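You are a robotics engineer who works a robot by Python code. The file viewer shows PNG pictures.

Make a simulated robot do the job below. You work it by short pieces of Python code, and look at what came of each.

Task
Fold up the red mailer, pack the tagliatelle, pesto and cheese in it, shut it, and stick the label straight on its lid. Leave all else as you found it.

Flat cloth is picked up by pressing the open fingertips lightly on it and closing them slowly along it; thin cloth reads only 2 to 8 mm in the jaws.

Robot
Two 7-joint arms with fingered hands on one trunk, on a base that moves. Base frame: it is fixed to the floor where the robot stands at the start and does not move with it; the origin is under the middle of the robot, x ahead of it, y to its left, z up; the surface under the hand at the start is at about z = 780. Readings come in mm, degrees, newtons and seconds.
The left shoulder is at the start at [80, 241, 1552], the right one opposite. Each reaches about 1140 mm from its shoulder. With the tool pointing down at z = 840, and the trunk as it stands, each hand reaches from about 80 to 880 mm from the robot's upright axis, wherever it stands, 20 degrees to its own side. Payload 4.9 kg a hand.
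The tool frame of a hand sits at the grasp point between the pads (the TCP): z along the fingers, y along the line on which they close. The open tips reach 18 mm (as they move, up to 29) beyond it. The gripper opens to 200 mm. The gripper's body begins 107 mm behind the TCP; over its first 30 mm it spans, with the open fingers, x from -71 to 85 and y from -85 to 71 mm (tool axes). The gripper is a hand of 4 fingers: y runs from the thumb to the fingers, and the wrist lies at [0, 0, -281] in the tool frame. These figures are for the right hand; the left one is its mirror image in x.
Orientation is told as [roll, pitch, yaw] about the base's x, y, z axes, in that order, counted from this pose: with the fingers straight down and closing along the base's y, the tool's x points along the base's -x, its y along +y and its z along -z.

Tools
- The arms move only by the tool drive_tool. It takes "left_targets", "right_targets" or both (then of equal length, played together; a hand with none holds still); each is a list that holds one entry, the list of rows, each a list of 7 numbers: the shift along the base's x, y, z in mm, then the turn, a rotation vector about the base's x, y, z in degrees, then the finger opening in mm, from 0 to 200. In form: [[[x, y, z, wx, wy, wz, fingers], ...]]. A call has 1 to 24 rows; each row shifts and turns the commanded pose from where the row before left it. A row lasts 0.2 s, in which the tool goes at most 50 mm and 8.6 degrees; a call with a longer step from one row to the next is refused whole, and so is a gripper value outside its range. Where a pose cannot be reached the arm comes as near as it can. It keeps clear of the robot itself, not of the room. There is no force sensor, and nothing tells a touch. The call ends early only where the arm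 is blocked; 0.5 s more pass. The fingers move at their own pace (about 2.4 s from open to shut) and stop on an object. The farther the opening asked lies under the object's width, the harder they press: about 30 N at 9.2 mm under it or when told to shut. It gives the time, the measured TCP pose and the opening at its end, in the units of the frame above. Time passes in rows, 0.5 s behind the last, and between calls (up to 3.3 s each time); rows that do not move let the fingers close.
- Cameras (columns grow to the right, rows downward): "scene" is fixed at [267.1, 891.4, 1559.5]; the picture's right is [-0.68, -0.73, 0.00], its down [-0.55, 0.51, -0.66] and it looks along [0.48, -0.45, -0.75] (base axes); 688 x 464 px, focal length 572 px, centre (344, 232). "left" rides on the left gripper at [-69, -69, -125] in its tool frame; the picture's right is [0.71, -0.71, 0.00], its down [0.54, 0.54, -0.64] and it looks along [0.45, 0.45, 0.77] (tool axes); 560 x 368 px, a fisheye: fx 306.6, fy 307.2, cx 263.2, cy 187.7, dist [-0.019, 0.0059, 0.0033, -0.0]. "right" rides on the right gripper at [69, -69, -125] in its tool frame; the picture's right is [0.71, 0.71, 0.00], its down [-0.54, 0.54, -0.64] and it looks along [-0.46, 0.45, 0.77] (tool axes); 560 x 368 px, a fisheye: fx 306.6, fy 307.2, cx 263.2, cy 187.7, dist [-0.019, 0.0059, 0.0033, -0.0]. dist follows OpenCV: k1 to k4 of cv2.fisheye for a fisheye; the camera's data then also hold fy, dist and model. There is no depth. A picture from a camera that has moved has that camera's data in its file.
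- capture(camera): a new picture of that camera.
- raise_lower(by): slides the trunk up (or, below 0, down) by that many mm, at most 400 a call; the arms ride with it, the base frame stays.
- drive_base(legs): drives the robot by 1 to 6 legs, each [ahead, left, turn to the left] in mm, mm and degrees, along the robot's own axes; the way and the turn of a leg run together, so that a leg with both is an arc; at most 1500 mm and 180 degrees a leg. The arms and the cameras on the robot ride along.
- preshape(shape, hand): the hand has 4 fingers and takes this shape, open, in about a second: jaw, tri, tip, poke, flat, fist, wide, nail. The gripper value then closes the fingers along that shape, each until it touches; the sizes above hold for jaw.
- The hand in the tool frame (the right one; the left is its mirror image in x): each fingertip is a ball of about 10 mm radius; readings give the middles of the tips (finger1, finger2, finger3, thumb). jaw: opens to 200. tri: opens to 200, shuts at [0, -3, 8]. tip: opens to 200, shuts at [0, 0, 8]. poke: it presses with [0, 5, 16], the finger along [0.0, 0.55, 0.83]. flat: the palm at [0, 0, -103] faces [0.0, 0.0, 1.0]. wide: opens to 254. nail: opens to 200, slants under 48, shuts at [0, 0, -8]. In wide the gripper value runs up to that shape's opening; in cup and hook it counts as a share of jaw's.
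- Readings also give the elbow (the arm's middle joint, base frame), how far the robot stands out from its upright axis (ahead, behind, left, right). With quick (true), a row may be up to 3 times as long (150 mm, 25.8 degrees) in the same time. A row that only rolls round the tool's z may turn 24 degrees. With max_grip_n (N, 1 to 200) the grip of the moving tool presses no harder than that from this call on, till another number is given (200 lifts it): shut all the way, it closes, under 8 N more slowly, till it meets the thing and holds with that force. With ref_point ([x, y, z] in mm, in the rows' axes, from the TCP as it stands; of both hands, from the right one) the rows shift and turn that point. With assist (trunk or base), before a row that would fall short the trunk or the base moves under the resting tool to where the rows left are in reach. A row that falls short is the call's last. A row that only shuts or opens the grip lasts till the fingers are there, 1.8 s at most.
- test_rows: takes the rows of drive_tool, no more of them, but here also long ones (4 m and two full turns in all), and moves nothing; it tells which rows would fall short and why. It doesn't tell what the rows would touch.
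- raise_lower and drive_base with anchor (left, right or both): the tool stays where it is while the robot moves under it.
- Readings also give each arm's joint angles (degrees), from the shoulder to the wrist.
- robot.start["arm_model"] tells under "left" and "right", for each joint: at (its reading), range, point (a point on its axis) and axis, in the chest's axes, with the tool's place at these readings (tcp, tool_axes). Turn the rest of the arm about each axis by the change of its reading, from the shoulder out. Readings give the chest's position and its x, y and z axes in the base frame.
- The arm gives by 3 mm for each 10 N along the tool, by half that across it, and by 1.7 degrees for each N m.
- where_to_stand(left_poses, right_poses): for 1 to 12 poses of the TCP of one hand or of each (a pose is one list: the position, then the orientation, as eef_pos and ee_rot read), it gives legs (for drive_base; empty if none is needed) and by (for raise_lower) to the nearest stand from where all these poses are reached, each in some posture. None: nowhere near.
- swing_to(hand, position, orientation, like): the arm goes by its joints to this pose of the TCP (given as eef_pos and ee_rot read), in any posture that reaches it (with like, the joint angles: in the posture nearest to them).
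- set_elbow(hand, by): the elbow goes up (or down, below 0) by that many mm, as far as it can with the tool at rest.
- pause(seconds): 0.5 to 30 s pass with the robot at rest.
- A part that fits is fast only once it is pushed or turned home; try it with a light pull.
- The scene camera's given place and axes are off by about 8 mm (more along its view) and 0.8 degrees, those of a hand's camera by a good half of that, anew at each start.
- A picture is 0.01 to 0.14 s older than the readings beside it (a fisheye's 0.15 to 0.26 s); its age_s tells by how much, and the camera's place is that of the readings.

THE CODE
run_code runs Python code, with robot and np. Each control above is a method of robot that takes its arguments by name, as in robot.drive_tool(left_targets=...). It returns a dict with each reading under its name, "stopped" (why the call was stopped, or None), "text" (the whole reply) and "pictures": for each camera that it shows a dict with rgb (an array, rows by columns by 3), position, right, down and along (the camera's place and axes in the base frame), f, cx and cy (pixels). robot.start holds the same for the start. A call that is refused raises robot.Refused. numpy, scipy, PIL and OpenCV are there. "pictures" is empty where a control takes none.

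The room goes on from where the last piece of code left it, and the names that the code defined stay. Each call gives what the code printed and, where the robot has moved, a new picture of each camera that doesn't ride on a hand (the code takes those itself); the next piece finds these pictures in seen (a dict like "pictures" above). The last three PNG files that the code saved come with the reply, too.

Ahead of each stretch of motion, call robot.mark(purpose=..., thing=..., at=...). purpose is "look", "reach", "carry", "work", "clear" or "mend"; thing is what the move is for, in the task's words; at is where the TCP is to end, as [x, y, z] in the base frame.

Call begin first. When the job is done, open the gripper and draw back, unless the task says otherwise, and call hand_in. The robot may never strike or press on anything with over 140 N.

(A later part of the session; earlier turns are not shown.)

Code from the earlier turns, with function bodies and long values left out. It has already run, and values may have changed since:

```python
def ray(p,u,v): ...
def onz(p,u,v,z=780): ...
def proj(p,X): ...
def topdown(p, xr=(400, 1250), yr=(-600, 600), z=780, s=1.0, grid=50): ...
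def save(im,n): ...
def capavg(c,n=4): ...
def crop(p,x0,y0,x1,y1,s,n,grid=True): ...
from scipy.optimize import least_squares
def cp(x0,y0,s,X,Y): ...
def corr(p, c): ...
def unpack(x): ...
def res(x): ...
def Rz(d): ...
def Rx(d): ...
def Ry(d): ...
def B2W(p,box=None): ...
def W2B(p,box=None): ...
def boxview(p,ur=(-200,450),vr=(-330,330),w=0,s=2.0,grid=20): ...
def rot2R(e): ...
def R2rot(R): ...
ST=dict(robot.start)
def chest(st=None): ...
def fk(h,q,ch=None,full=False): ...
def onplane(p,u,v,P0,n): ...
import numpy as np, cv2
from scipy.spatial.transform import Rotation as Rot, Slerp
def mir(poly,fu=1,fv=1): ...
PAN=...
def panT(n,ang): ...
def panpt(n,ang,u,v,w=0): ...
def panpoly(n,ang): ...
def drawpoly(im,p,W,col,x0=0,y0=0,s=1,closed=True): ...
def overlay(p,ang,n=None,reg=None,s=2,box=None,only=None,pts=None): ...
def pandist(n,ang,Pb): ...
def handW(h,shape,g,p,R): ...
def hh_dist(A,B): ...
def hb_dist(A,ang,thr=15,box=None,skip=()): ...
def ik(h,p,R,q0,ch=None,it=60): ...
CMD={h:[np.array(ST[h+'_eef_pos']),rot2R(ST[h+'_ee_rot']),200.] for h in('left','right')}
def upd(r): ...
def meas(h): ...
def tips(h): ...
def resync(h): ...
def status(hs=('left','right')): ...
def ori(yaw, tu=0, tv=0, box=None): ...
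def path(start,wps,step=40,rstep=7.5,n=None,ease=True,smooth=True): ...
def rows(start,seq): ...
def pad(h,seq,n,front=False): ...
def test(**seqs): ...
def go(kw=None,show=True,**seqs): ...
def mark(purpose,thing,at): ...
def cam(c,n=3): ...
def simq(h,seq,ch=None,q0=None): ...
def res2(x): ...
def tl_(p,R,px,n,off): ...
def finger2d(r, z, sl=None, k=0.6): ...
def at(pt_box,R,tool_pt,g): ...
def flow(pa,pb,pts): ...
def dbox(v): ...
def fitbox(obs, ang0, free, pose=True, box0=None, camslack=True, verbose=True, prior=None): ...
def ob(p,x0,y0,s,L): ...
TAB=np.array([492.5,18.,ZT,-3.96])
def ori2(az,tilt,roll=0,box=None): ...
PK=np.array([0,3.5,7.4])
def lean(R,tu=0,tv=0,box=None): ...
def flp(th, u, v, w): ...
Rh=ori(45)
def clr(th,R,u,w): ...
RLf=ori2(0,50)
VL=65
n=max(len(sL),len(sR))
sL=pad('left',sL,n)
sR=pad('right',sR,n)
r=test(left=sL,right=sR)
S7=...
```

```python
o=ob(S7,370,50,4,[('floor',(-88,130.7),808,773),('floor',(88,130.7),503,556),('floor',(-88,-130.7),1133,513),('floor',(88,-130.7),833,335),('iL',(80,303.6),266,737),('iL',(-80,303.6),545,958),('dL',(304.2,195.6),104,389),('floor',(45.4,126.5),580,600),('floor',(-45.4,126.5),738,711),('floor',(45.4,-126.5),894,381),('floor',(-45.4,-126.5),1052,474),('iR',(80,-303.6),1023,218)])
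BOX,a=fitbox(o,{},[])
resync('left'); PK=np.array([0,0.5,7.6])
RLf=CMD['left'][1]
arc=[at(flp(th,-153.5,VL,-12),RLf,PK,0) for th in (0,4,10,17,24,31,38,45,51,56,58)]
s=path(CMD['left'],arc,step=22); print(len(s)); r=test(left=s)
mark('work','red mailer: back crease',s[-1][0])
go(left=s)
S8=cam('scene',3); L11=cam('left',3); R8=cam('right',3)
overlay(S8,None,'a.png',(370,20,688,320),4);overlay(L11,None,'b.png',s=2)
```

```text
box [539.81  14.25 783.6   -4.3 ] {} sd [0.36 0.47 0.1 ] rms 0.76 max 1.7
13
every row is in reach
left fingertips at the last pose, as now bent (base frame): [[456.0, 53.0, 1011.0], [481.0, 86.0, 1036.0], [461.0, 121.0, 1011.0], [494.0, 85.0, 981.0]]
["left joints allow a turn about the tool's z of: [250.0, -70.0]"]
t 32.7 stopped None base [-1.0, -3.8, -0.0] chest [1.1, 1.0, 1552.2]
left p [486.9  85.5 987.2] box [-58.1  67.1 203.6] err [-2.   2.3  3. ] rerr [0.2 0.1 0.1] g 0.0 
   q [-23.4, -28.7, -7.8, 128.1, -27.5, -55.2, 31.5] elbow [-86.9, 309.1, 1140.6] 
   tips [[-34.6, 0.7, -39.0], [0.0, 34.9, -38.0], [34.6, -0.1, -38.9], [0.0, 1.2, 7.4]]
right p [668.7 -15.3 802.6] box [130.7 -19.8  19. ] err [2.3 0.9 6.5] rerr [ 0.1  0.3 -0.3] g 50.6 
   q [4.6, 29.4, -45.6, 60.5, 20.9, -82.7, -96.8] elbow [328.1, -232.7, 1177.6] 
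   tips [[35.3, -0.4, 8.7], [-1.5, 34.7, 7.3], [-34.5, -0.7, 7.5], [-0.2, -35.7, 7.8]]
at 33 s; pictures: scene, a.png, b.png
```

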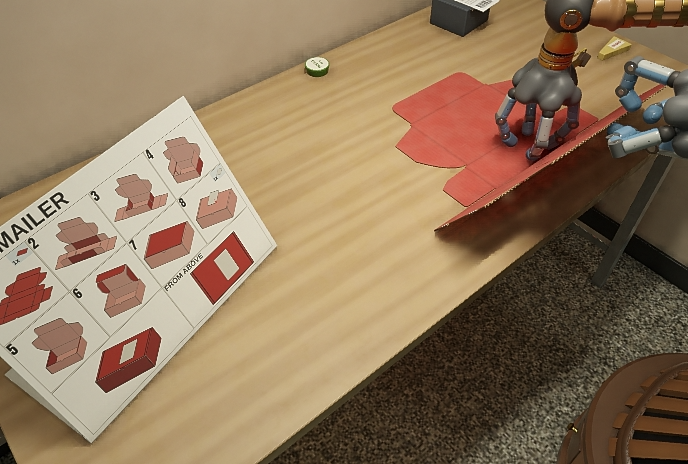

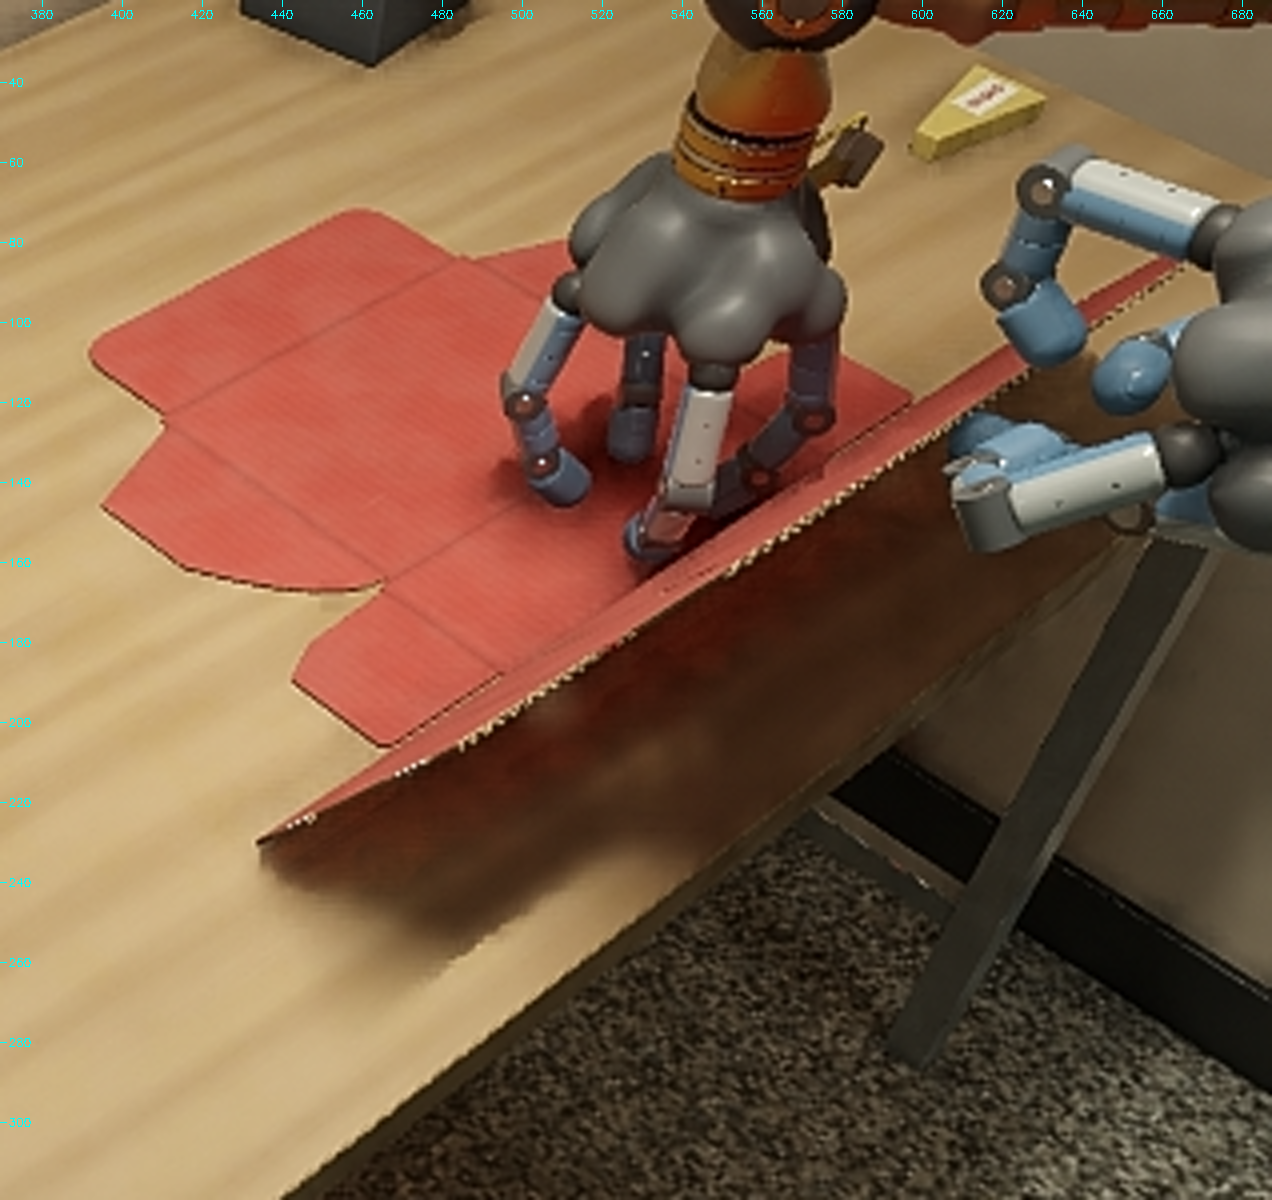

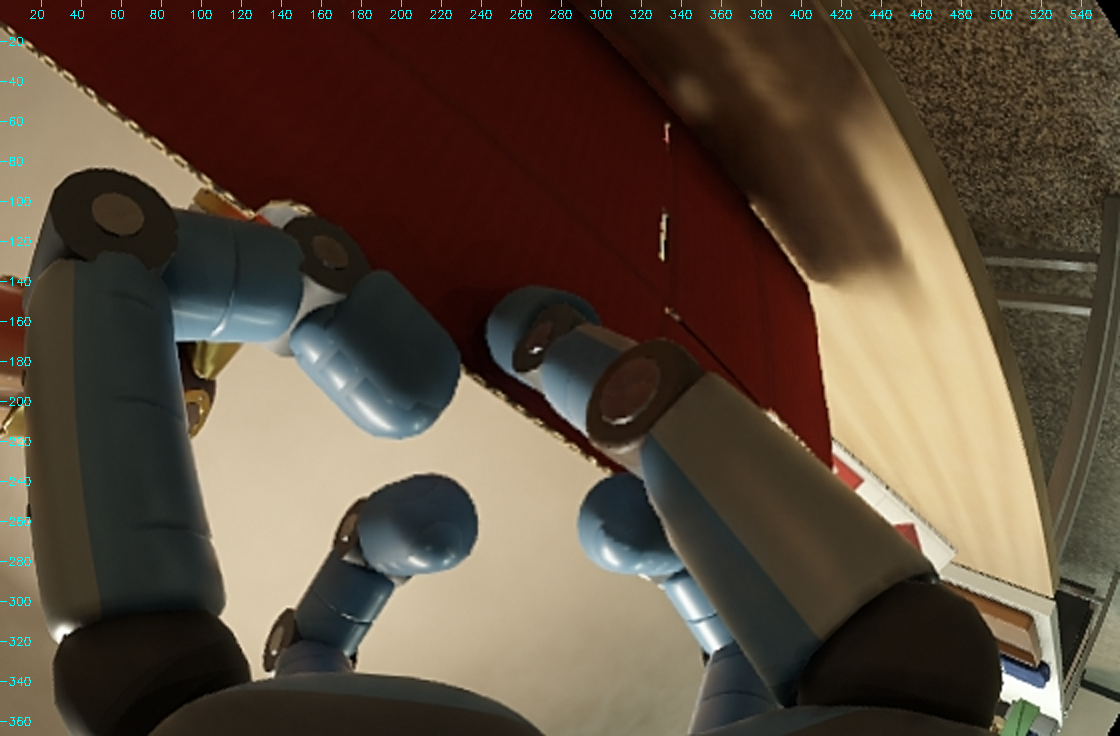

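```python
arc=[at(flp(th,-153.5,VL,-12),RLf,PK,0) for th in (54,48,42,35,28,20,10)]+[at([-156,VL+20,-22],RLf,PK,0)]
s=path(CMD['left'],arc,step=30); print(len(s))
mark('reach','red mailer: under the front wall',s[-1][0])
go(left=s)
S9=cam('scene',3); L12=cam('left',3)
overlay(S9,None,'a.png',(370,20,688,320),4)
```

```text
10
["left joints allow a turn about the tool's z of: [280.0, -40.0]"]
t 35.4 stopped None base [-1.0, -3.8, -0.0] chest [0.7, 0.5, 1551.2]
left p [384.3 112.7 767.7] box [-162.5   86.5  -15.9] err [-0.2  1.5  1.6] rerr [ 0.1 -0.   0.1] g 0.0 
   q [-12.0, -36.2, -11.6, 99.4, -53.4, -22.2, 57.4] elbow [-150.1, 277.1, 1168.3] 
   tips [[-34.6, 0.7, -39.0], [-1.0, 33.4, -38.8], [34.6, -0.1, -38.9], [0.9, -0.1, 8.4]]
right p [668.1 -14.7 803.8] box [130.1 -19.3  20.2] err [1.7 1.5 7.7] rerr [ 0.2 -0.1 -0.2] g 50.6 
   q [4.7, 29.3, -45.6, 60.6, 20.7, -82.3, -96.7] elbow [323.0, -232.5, 1175.1] 
   tips [[35.7, -0.2, 8.2], [-0.1, 34.8, 8.4], [-34.1, 0.4, 8.2], [-0.7, -35.5, 8.1]]
at 35 s; pictures: scene, a.png
```

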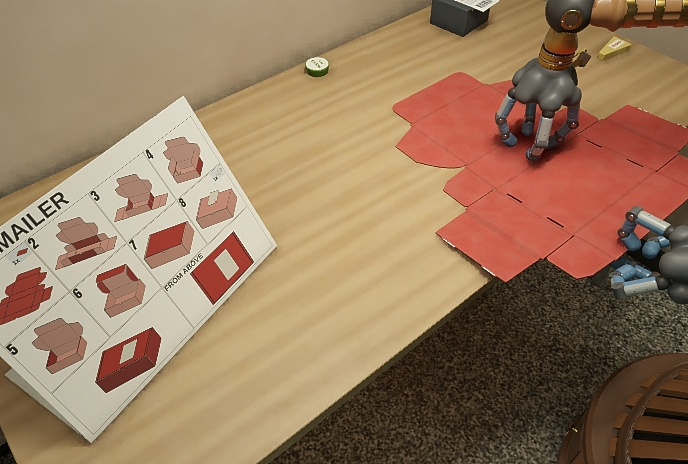

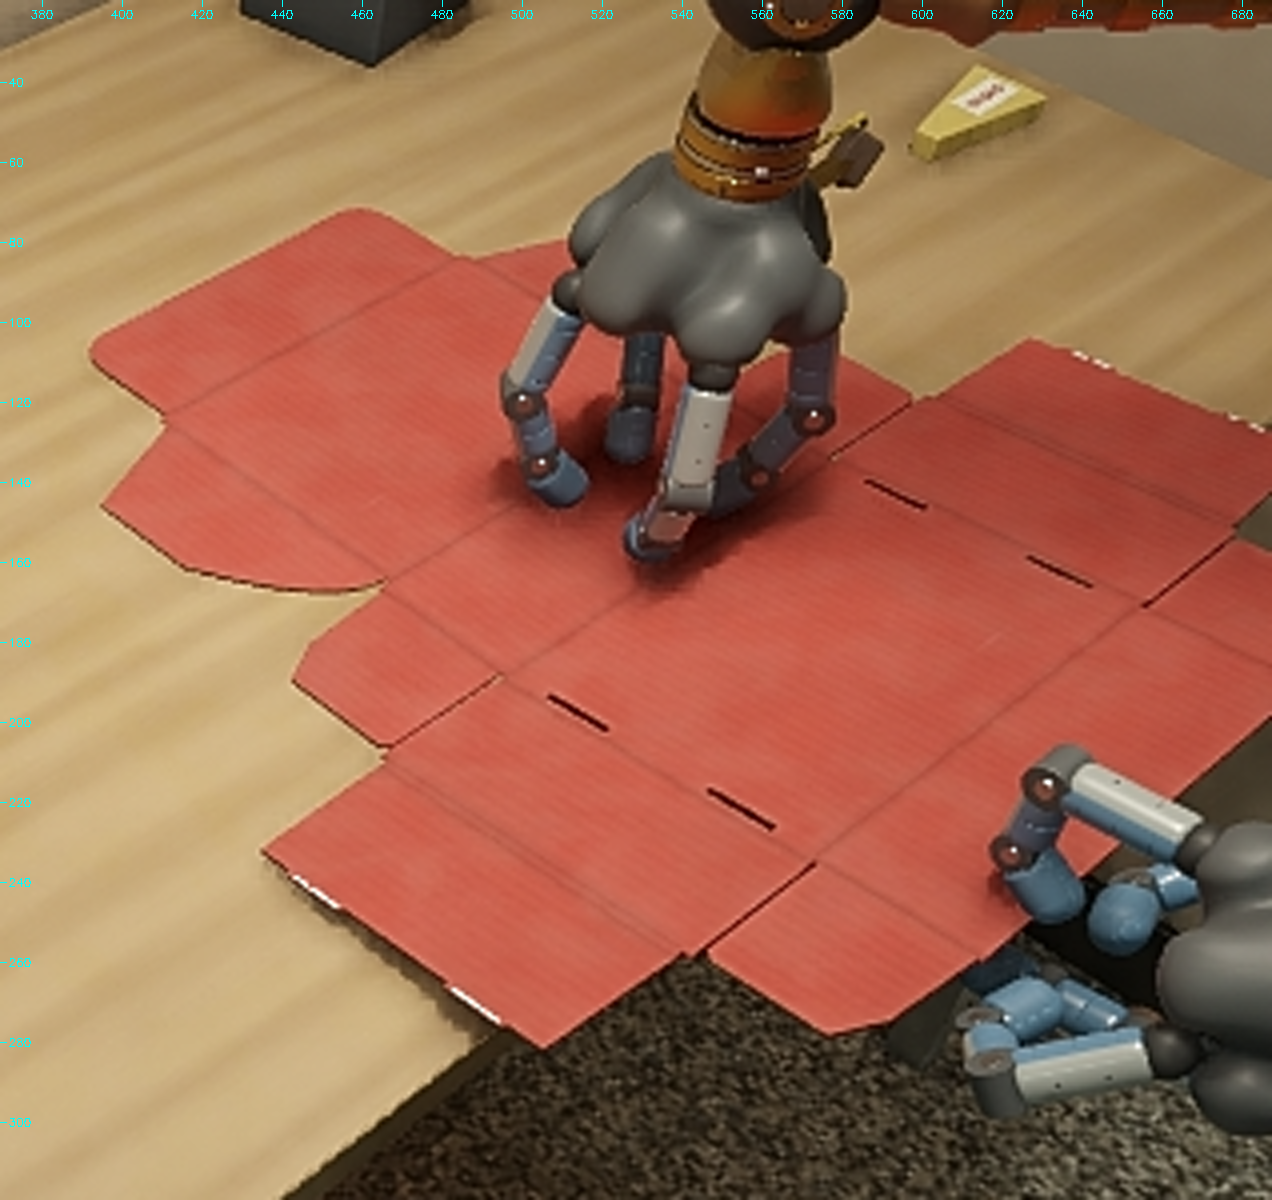

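```python
def fit_floor(obs,a0=5,free=('F',)):
    def f(x):
        r=[]
        for p,n,uv,px in obs:
            a=dict(zip(free,x[1:])); q=panpt(n,a,*uv); r+=list(proj(p,B2W(flp(x[0],*q)))-px)
        return np.r_[r,np.array(x[1:])/30]
    so=least_squares(f,[a0]+[0]*len(free)); print(so.x,np.abs(so.fun).max()); return so.x
o=ob(S9,370,20,4,[('floor',(-88,130.7),815,863),('floor',(-88,-130.7),1144,606),('iL',(-80,303.6),544,1048),('floor',(-45.4,126.5),741,809),('floor',(-45.4,-126.5),1060,571),('F',(-168,130.3),980,962),('eFL',(-150.5,211.7),830,1034),('eFL',(-162.9,187.4),889,1021)])
x=fit_floor(o,5,('F','oL','eFL'))
A=handW('left','poke',0,*meas('left')); Pb=W2B(A[:,:3]); Pb=(Pb-[86,0,-1.5])@Ry(x[0])+[86,0,-1.5]
d=pandist('F',{'F':x[1]},Pb)-A[:,3]; i=np.argsort(d)[:6]; print(np.c_[d[i],A[i,4],Pb[i]])
overlay(L12,None,'b.png',s=2.4,pts=tips('left'))
```

```text
[ 5.66 -1.22  1.36  1.6 ] 1.6661644064032544
[[  -1.2    17.   -171.42   86.55    6.42]
 [   4.93   12.   -165.04   86.61   13.24]
 [  11.6    12.   -158.67   86.67   20.06]
 [  14.79    1.   -185.64   26.7   -22.2 ]
 [  15.57    2.   -186.86   35.92  -21.43]
 [  15.93    2.   -188.08   45.14  -20.66]]
at 35 s; pictures: b.png
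```

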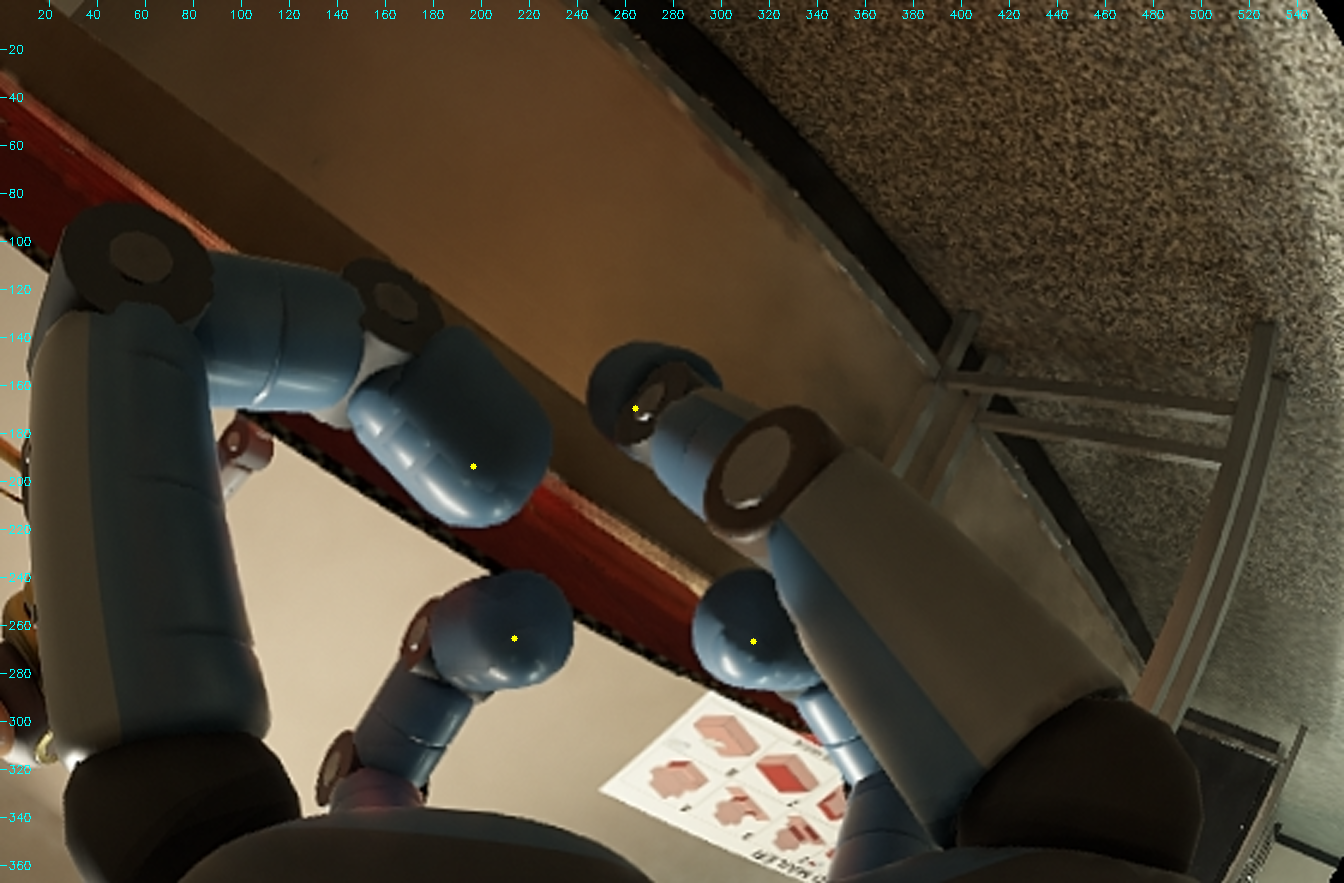

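```python
crop(L11,0,0,460,280,3,'a.png')
im=crop(S8,420,70,688,250,5,None)
for n in PAN:
    if n[0] in 'foisF' or n.startswith('eF'):
        drawpoly(im,S8,B2W(np.array([flp(58,*q) for q in panpoly(n,{})])),(0,255,0),420,70,5)
save(im,'b.png')
im=crop(L11,0,0,460,280,3,None)
for n in PAN:
    if n[0] in 'foisF' or n.startswith('eF'):
        drawpoly(im,L11,B2W(np.array([flp(58,q[0],q[1],-2.5) for q in panpoly(n,{})])),(0,255,0),0,0,3)
save(im,'c.png')
```

```text
at 35 s; pictures: a.png, b.png, c.png
```

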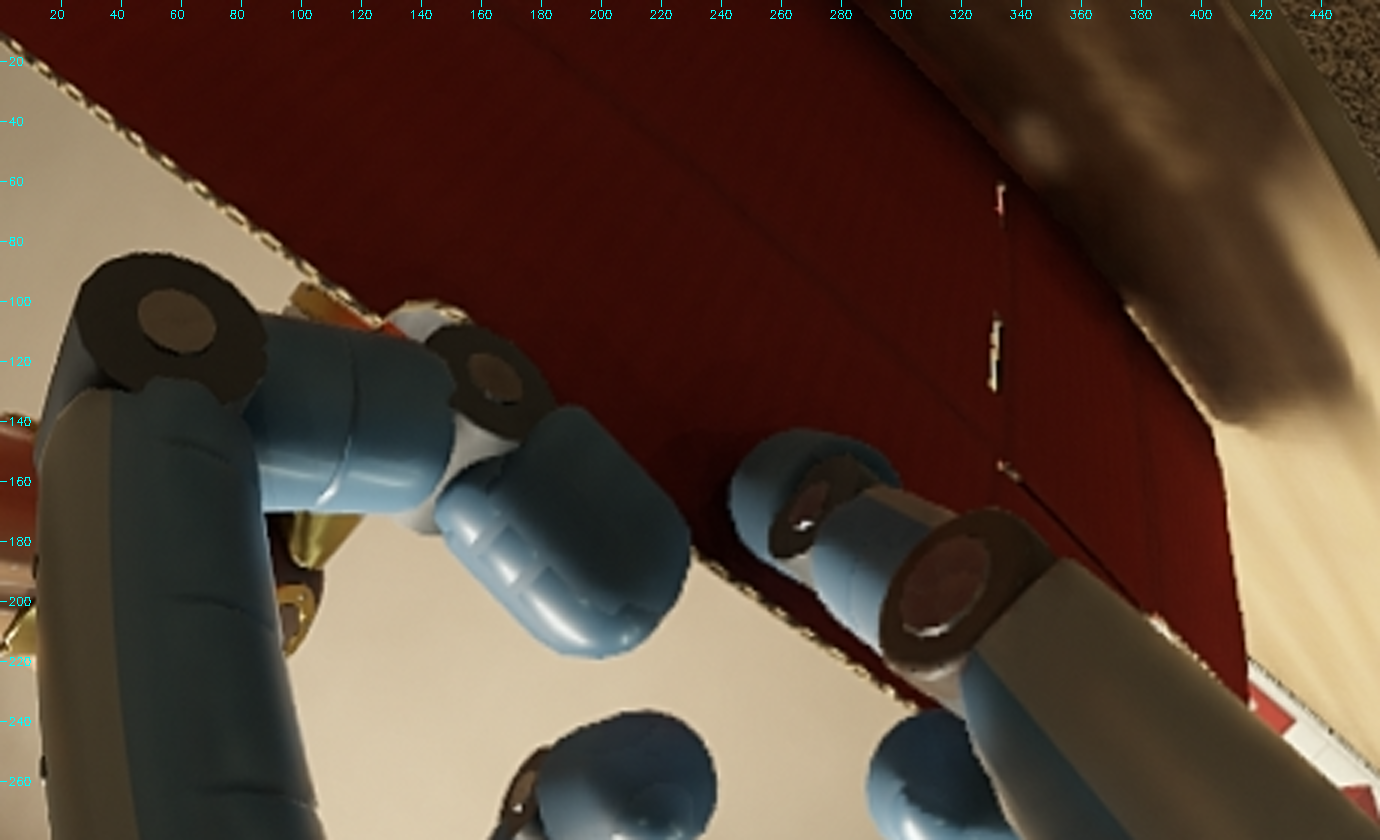

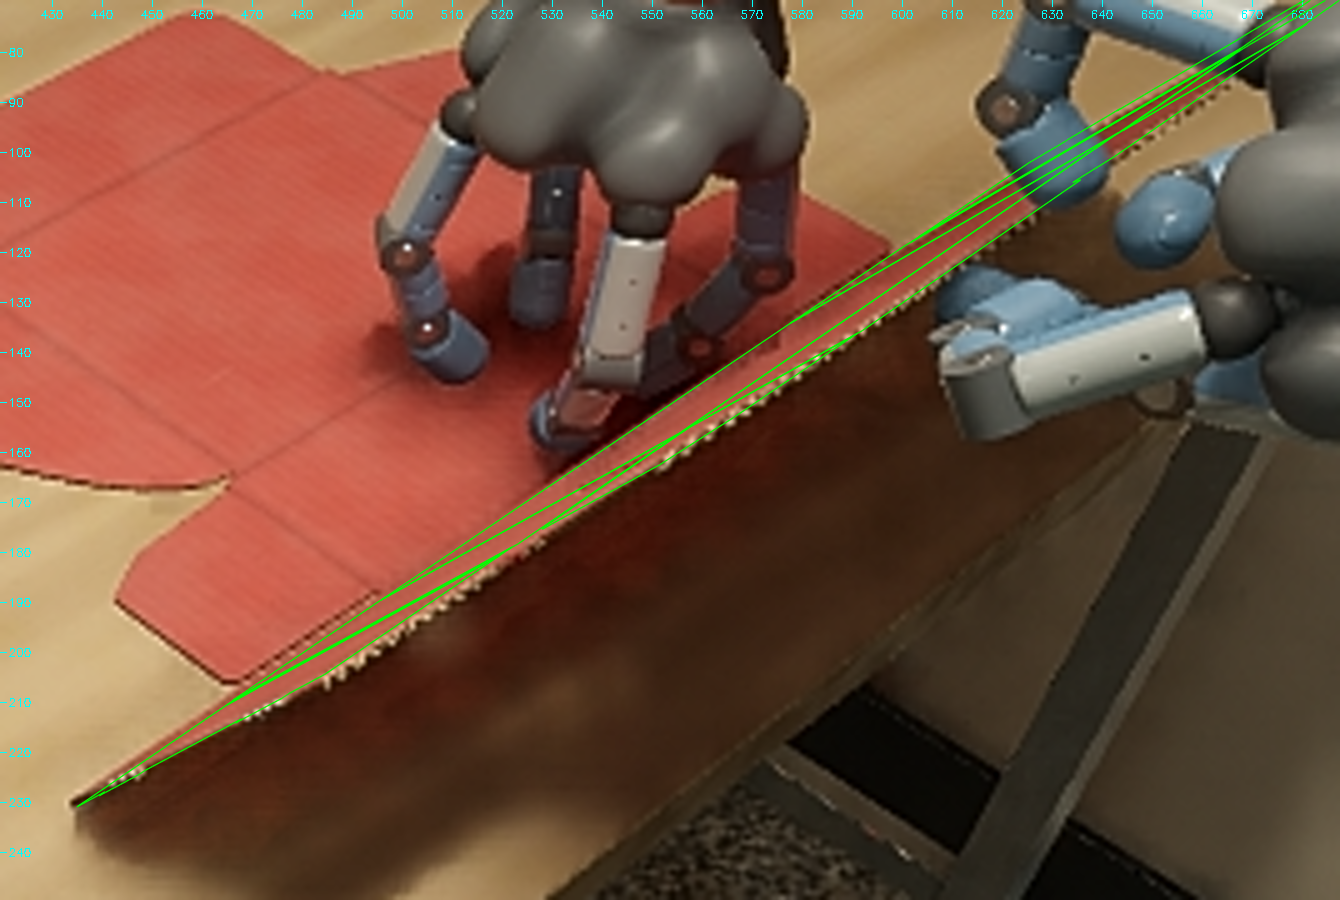

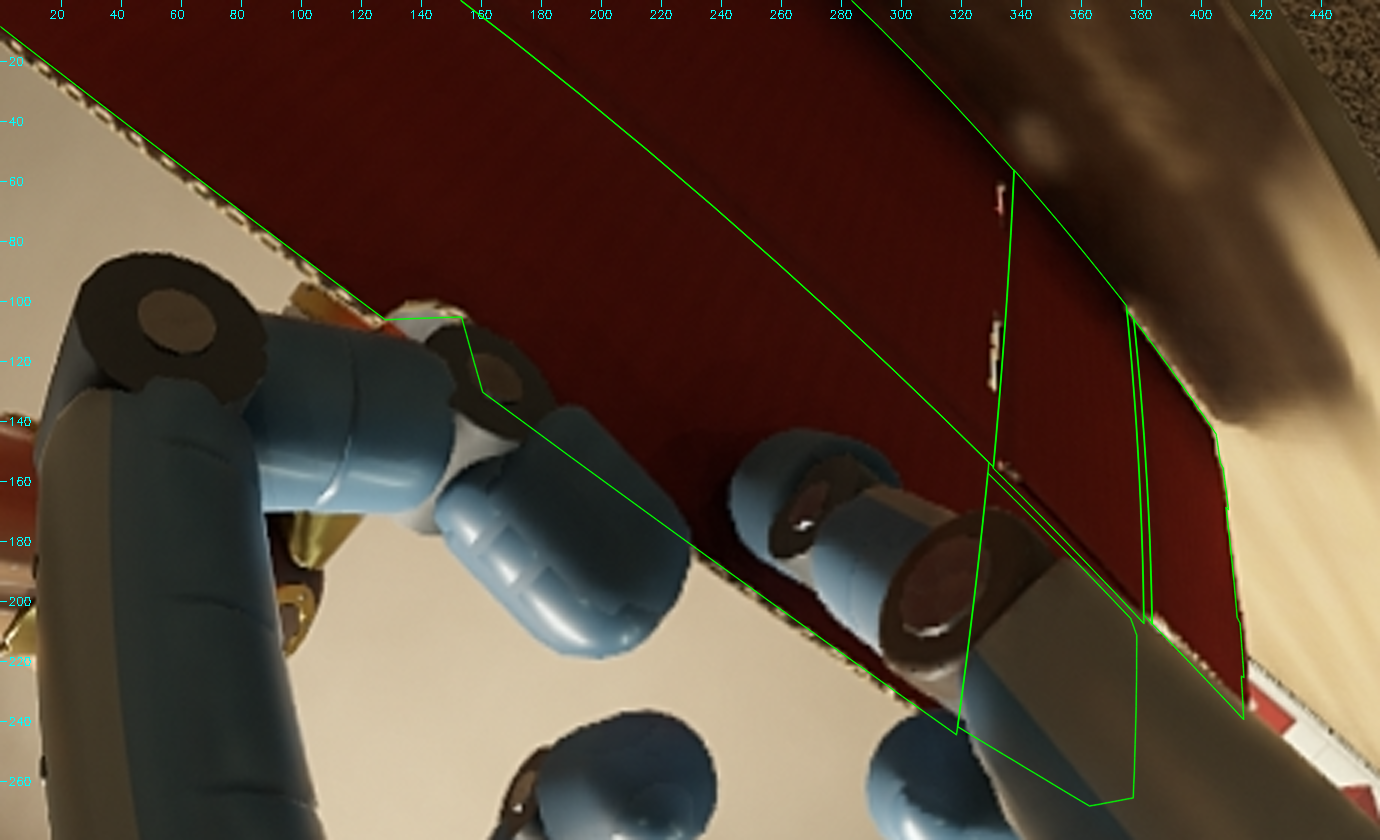

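```python
resync('left'); RLf=CMD['left'][1]
arc=[at(flp(th,-153.5,80,-12),RLf,PK,0) for th in (5,12,20,28,36,44,52,60,66,72)]
s=path(CMD['left'],arc,step=28)
s2=path(s[-1],[at(flp(66,-155,80,-12),RLf,PK,0),at(flp(60,-165,80,-12),RLf,PK,0),at(flp(56,-190,85,-12),RLf,PK,0),at(flp(52,-205,90,-12),RLf,PK,0)],step=18)
print(len(s),len(s2)); r=test(left=s+s2)
print(min(hh_dist(handW('left','poke',0,a[0],a[1]),handW('right','jaw',50,*meas('right')))[0] for a in s))
mark('mend','red mailer: back crease',s2[-1][0])
go(left=s+s2)
S9=cam('scene',3); L12=cam('left',3)
overlay(S9,None,'a.png',(370,20,688,320),4);overlay(L12,None,'b.png',s=2)
```

```text
13 8
every row is in reach
left fingertips at the last pose, as now bent (base frame): [[407.0, 80.0, 1035.0], [431.0, 113.0, 1060.0], [411.0, 148.0, 1034.0], [445.0, 112.0, 1004.0]]
93.9
["left joints allow a turn about the tool's z of: [250.0, -60.0]"]
t 40.0 stopped None base [-1.0, -3.8, -0.0] chest [1.1, 0.6, 1551.0]
left p [ 439.4  113.1 1008.2] box [-107.5   91.   224.6] err [ 0.1  1.1 -1.3] rerr [ 0.   0.1 -0. ] g 0.0 
   q [-25.6, -36.6, -6.3, 135.2, -28.2, -54.4, 32.4] elbow [-132.2, 337.2, 1167.1] 
   tips [[-34.6, 0.7, -39.0], [-1.0, 33.4, -38.8], [34.6, -0.1, -38.9], [0.9, -0.1, 8.4]]
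right p [667.9 -15.  803.6] box [129.9 -19.6  20. ] err [1.5 1.2 7.5] rerr [0.  0.3 0. ] g 49.7 
   q [4.5, 29.4, -45.6, 60.3, 20.9, -82.5, -96.9] elbow [328.3, -231.4, 1176.5] 
   tips [[34.4, -0.5, 7.6], [0.5, 34.1, 7.7], [-33.9, 0.6, 8.2], [-0.7, -35.5, 8.1]]
at 40 s; pictures: scene, a.png, b.png
```

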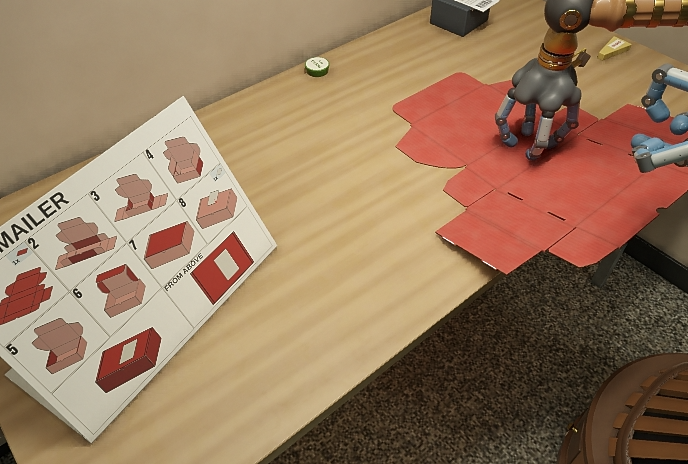

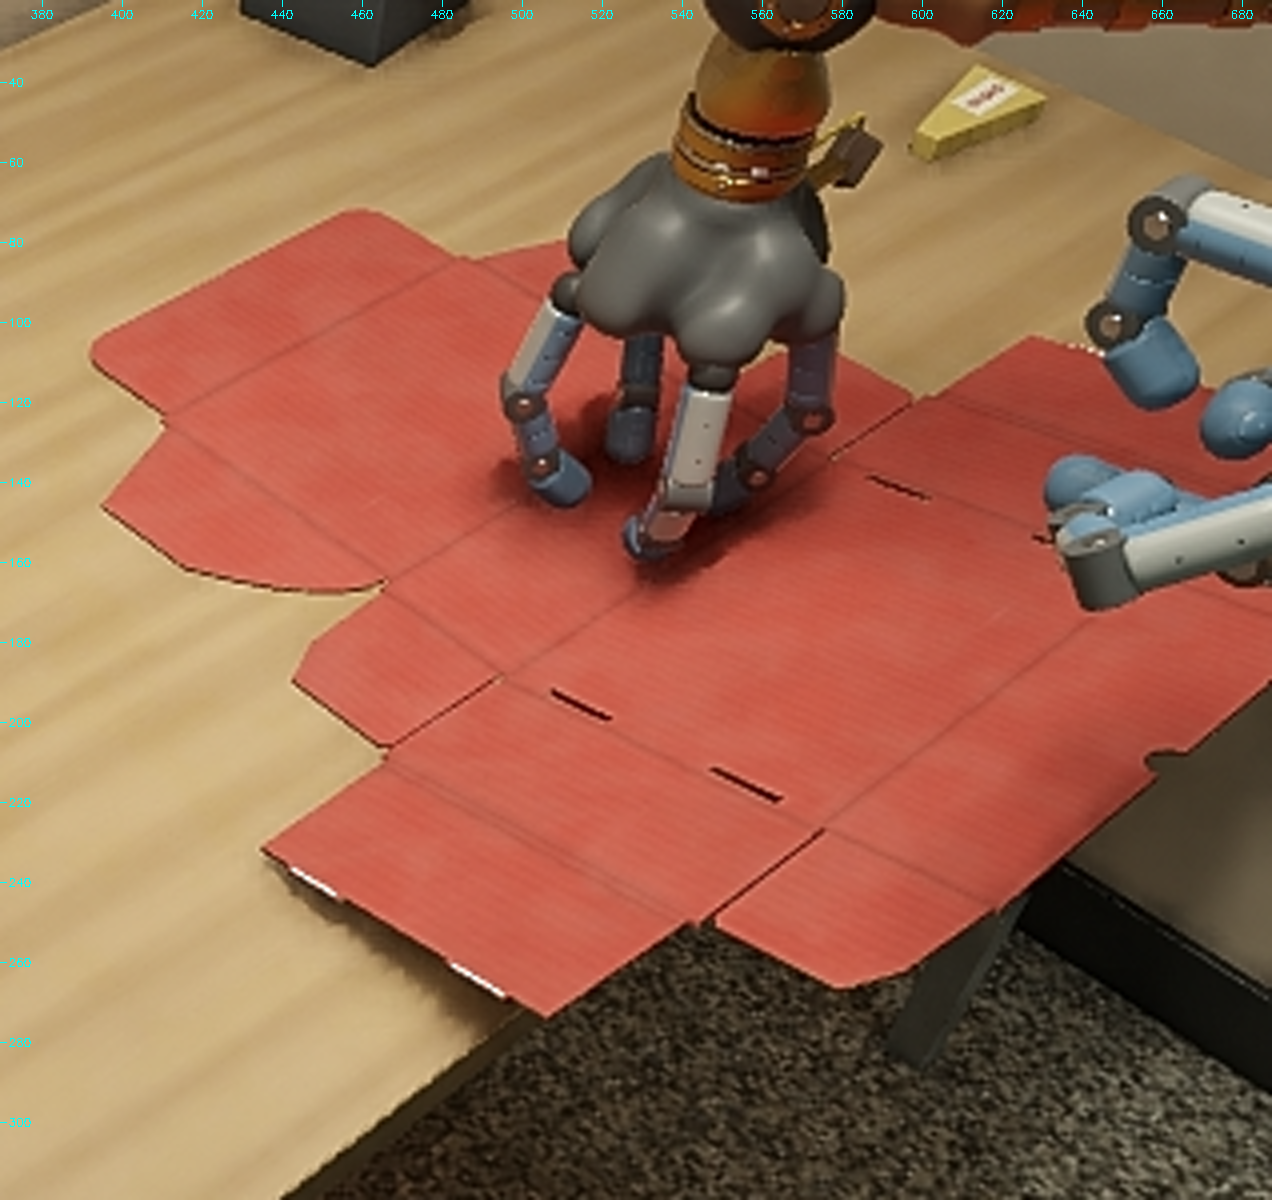

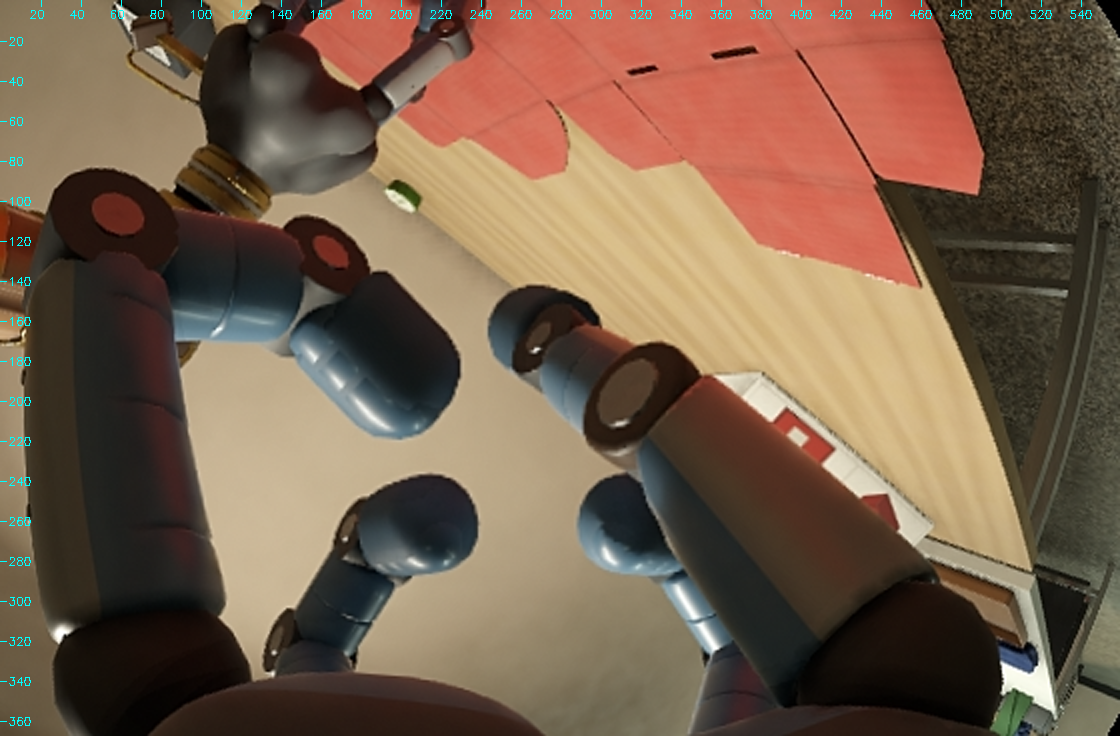

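```python
o=ob(S9,370,20,4,[('floor',(-88,130.7),823,830),('iL',(-80,303.6),547,1017),('floor',(-45.4,126.5),746,784),('floor',(45.4,-126.5),899,487),('F',(-168,130.3),1000,909),('F',(-168,11.4),1156,778),('eFL',(-150.5,211.7),841,989),('eFL',(-162.9,187.4),903,972)])
x=fit_floor(o,12,('F','oL','eFL'))
resync('left'); CMD['right'][0]=meas('right')[0]
Rt=lean(ori(45),tu=30); NEAR=np.array([12.5,12.5,8.])*1   # middle of the near pair of tips (g=30)
A=handW('right','jaw',30,np.zeros(3),Rt); tp=A[np.isin(A[:,4],[7,17,27,37])]; print(tp)
low=tp[np.argsort(tp[:,2])[:2],:3].mean(0)
def rhold(u,v,w,R=Rt,low=low,g=30): return [B2W([u,v,w])-low,R,g]
sR=path(CMD['right'],[[CMD['right'][0]+[-3,0,22],lean(ori(45),tu=3),45],rhold(25,-50,62,lean(ori(45),tu=22)),rhold(-12,-60,44)],step=30)
sR+=path(sR[-1],[rhold(-15,-60,6.5)],step=11,ease=False)
RL0=ori2(-65,55)
sL=path(CMD['left'],[at([-10,220,170],ori2(-30,52),PK,0),at([150,262,90],ori2(-58,55),PK,0),at([215,240,35],RL0,PK,0)],step=42)
n=max(len(sL),len(sR)); sL=pad('left',sL,n); sR=pad('right',sR,n); print(n)
r=test(left=sL,right=sR); print(simq('left',sL)[-1],simq('right',sR)[-1])
print([hh_dist(handW('left','poke',0,a[0],a[1]),handW('right','jaw',30,b[0],b[1]))[0] for a,b in zip(sL,sR)])
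r=test(left=sL+[at([245,178,9],RL0,PK,0)])
```

```text
[12.13  0.11  1.25  0.62] 1.6147758743857707
[[-12.6  -16.78 -15.77  10.     7.  ]
 [ -9.95  18.48 -15.77  10.    17.  ]
 [ 20.58  16.18   1.91  10.    27.  ]
 [ 17.93 -19.08   1.91  10.    37.  ]]
12
every row is in reach
left fingertips at the last pose, as now bent (base frame): [[726.0, 261.0, 846.0], [765.0, 254.0, 874.0], [790.0, 285.0, 846.0], [772.0, 237.0, 819.0]]
right fingertips at the last pose, as now bent (base frame): [[512.0, -70.0, 778.0], [515.0, -21.0, 778.0], [557.0, -24.0, 802.0], [554.0, -73.0, 802.0]]
[-107.    -34.35   87.     58.71   90.81  -47.76  -84.23  166.99] [  26.9   -15.91  -45.62   97.73  -24.09  -59.29 -108.53    0.12]
[178.8, 165.8, 156.1, 155.1, 156.3, 170.4, 196.8, 223.9, 251.2, 262.4, 263.3, 263.5]
left hand would fall short: row 10, 11, 12, 13 (row 10: joint 1 at its end (1 is at the shoulder); short by 41.0 mm and 4.0 degrees; the last pose is in reach with the trunk moved by -150.0 mm; with assist the robot looks for a place from which the rows are in reach)
left fingertips at the last pose, as now bent (base frame): [[752.0, 196.0, 820.0], [790.0, 190.0, 848.0], [815.0, 221.0, 820.0], [797.0, 172.0, 793.0]]
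at 40 s; pictures: scene
```

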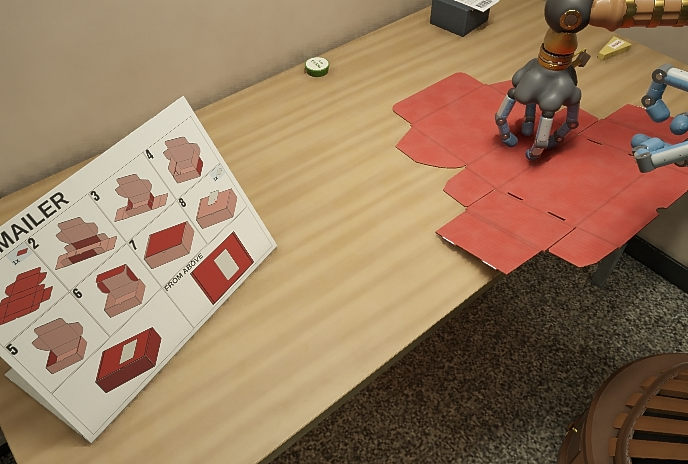

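```python
from scipy.optimize import minimize
def pandist(n,ang,Pb):
    R,t=panT(n,ang); q=(np.atleast_2d(Pb)-t)@R; poly=np.array(PAN[n][3],float)
    A=poly;Bq=np.roll(poly,-1,0); e=Bq-A; w=q[:,None,:2]-A[None]; tt=np.clip((w*e).sum(2)/(e*e).sum(1),0,1)
    d=np.linalg.norm(w-tt[...,None]*e,axis=2).min(1)
    cond=((A[None,:,1]>q[:,None,1])!=(Bq[None,:,1]>q[:,None,1]))&(q[:,None,0]<A[None,:,0]+w[...,1]*e[None,:,0]/np.where(np.abs(e[:,1])<1e-9,1e-9,e[:,1])[None])
    d=np.where(cond.sum(1)%2==1,0,d)
    return np.hypot(d,q[:,2]+1.2)-1.2
def tabledist(A):
    q=(A[:,:3]-TAB[:3])@Rz(TAB[3]); dx=np.maximum(0,-q[:,0]); dz=np.where(q[:,2]>0,q[:,2],np.minimum(0,q[:,2]+30))
    return np.where((dx==0)&(q[:,2]<0),q[:,2],np.hypot(dx,dz))-A[:,3]
TAB[2]=781.3
def clearance(h,shape,g,p,R,ang,free_tags=(),other=None,panels=None,detail=False):
    A=handW(h,shape,g,p,R); m=~np.isin(A[:,4],free_tags); Pb=W2B(A[m,:3]); o={}
    for n in (panels or PAN):
        d=pandist(n,ang,Pb)-A[m,3]; i=d.argmin(); o[n]=(d[i],int(A[m][i,4]))
    d=tabledist(A[m]); o['table']=(d.min(),int(A[m][d.argmin(),4]))
    if other is not None:
        x=hh_dist(A,other); o['other']=(x[0]-10,x[1])
    if detail: return {k:(round(float(v[0]),1),v[1]) for k,v in o.items() if v[0]<detail}
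    return np.array([v[0] for v in o.values()])
SH=lambda h:np.array(ST['chest position'])+[73.5,241*(1 if h=='left' else -1),0]
def plan_ori(h,shape,g,tool_pt,steps,R0,free_tags,other=None,want=14,wrot=.02,reach=(380,835),panels=None,extra=None):
    out=[];R=R0
    for pt,ang in steps:
        def cost(x):
            Q=Rot.from_rotvec(np.radians(x)).as_matrix()@R; p=B2W(pt)-Q@tool_pt
            c=clearance(h,shape,g,p,Q,ang,free_tags,other,panels); d=np.linalg.norm(p-281*Q[:,2]-SH(h))
            return (np.maximum(0,want-c)**2).sum()+wrot*(x@x)+.1*max(0,d-reach[1])**2+.1*max(0,reach[0]-d)**2+(extra(p,Q) if extra else 0)
        so=minimize(cost,np.zeros(3),method='Nelder-Mead',options=dict(initial_simplex=np.vstack([np.zeros(3),np.eye(3)*10]),xatol=.5,fatol=.2,maxfev=120))
        R=Rot.from_rotvec(np.radians(so.x)).as_matrix()@R; p=B2W(pt)-R@tool_pt; out.append([p,R,g])
        print(np.round(pt),'z',(R[:,2]@Rz(BOX[3])).round(2),'y',(R[:,1]@Rz(BOX[3])).round(2),'reach',round(np.linalg.norm(p-281*R[:,2]-SH(h))),clearance(h,shape,g,p,R,ang,free_tags,other,panels,want+3))
    return out
RH=handW('right','jaw',30,*rhold(-15,-60,10)[:2])
def lidstate(th): return {'B':th,'lid':np.interp(th,[10,25,110],[-9,2,10]),'dL':np.interp(th,[10,25,110],[0,16,12])}
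steps=[(panpt('dL',lidstate(th),228,168,-12.5),lidstate(th)) for th in (12,25,40,55,70,85,100,112)]
pl=plan_ori('left','poke',0,PK,steps,ori2(-52,56),(32,37),RH)
print(clearance('right','jaw',30,*rhold(-15,-60,10)[:2],lidstate(112),(7,17),detail=30))
```

```text
[227. 168.  11.] z [ 0.52 -0.67 -0.54] y [ 0.45 -0.32  0.83] reach 838 {'eBL': (13.4, 1), 'dL': (0.5, 31), 'table': (6.3, 31)}
[213. 170.  63.] z [ 0.57 -0.77 -0.29] y [ 0.15 -0.25  0.96] reach 840 {'dL': (5.4, 31), 'iL': (13.7, 51), 'table': (16.0, 51)}
[192. 170.  94.] z [ 0.5  -0.84 -0.21] y [-0.19 -0.34  0.92] reach 840 {'dL': (6.1, 31), 'iL': (13.8, 51), 'table': (16.1, 51)}
[163. 170. 119.] z [ 0.3  -0.92 -0.24] y [-0.47 -0.37  0.81] reach 839 {'dL': (7.8, 31)}
[129. 170. 135.] z [ 0.19 -0.96 -0.21] y [-0.73 -0.28  0.62] reach 837 {'dL': (10.7, 31)}
[ 92. 170. 142.] z [ 0.2  -0.98 -0.07] y [-0.9  -0.21  0.38] reach 836 {'dL': (11.5, 17)}
[ 54. 170. 138.] z [ 0.19 -0.98  0.  ] y [-0.97 -0.19  0.12] reach 835 {'dL': (11.6, 17)}
[ 26. 170. 128.] z [ 0.17 -0.98  0.03] y [-0.97 -0.17 -0.16] reach 835 {'dL': (12.0, 17)}
{'floor': (3.3, 2), 'lid': (-2.8, 50), 'tuck': (19.3, 53), 'dR': (22.7, 50), 'table': (5.6, 2)}
at 40 s; pictures: none, as the robot has not moved
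```

```python
Rt=lean(ori(45),tu=31); A=handW('right','jaw',30,np.zeros(3),Rt); tp=A[np.isin(A[:,4],[7,17,27,37])]; low=tp[np.argsort(tp[:,2])[:2],:3].mean(0)
def rhold(u,v,w,R=None,g=30):
    R=Rt if R is None else R; A=handW('right','jaw',g,np.zeros(3),R); tp=A[np.isin(A[:,4],[7,17,27,37])]; lo=tp[tp[:,2]<tp[:,2].min()+1,:3].mean(0)
    return [B2W([u,v,w])-lo,R,g]
sR=path(CMD['right'],[[CMD['right'][0]+[-3,0,22],lean(ori(45),tu=3),45],rhold(15,-50,64,lean(ori(45),tu=22)),rhold(-24,-60,46)],step=30)
sR+=path(sR[-1],[rhold(-27,-60,6.5)],step=10,ease=False)
RL0=pl[0][1]
sL=path(CMD['left'],[at([-20,200,175],ori2(-25,53),PK,0),at([120,240,95],ori2(-45,56),PK,0),at([196,212,24],RL0,PK,0)],step=42)
n=max(len(sL),len(sR)); sL=pad('left',sL,n); sR=pad('right',sR,n); print(n)
r=test(left=sL,right=sR)
print([clearance('left','poke',0,a[0],a[1],{'B':12,'lid':-9},detail=20) for a in sL[-4:]])
if 'every row is in reach' in r['text']:
    mark('work','red mailer: press the floor down',sR[-1][0])
    go(left=sL,right=sR); print(W2B(tips('left')),W2B(tips('right')))
    S10=cam('scene',3); L13=cam('left',3); R9=cam('right',3)
    overlay(L13,{'B':12,'lid':-9},'b.png',s=2.4,pts=tips('left'));overlay(S10,{'B':12,'lid':-9},'a.png',(370,20,688,320),4)
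```

```text
12
every row is in reach
left fingertips at the last pose, as now bent (base frame): [[702.0, 222.0, 838.0], [743.0, 231.0, 862.0], [755.0, 264.0, 829.0], [750.0, 210.0, 808.0]]
right fingertips at the last pose, as now bent (base frame): [[500.0, -69.0, 778.0], [503.0, -20.0, 778.0], [544.0, -23.0, 803.0], [541.0, -72.0, 803.0]]
[{}, {}, {}, {'table': (18.9, 37)}]
["left joints allow a turn about the tool's z of: [80.0, -310.0]", "right joints allow a turn about the tool's z of: [0.0, -70.0]"]
t 45.8 stopped None base [-1.1, -3.8, -0.0] chest [1.8, 0.7, 1552.5]
left p [747.8 217.1 812.5] box [192.2 217.9  28.9] err [0.4 0.6 1.2] rerr [-0.2  0.2 -0.2] g 0.0 
   q [-3.2, 22.5, 37.6, 50.3, 46.2, -74.0, -95.3] elbow [279.4, 255.2, 1149.1] 
   tips [[-34.6, 0.7, -39.0], [-1.0, 33.4, -38.8], [34.6, -0.1, -38.9], [0.9, -0.1, 8.4]]
right p [517.6 -42.5 803.8] box [-17.9 -58.3  20.2] err [-1.8  1.9 -2.3] rerr [0.1 0.2 0.3] g 31.1 
   q [15.6, -16.5, -37.6, 99.4, -24.8, -58.7, -105.0] elbow [-4.4, -193.0, 1114.7] 
   tips [[19.5, -3.9, 5.0], [-3.8, 20.1, 4.9], [-24.3, 0.3, 8.3], [0.6, -24.4, 7.9]]
[[147.4  220.59  55.44]
 [186.91 232.5   77.68]
 [197.5  267.14  44.85]
 [197.09 212.87  24.16]] [[-24.73 -74.82  10.23]
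 [-25.37 -41.38  10.11]
 [  0.85 -40.78  21.79]
 [  0.69 -75.85  22.01]]
at 46 s; pictures: scene, b.png, a.png
```

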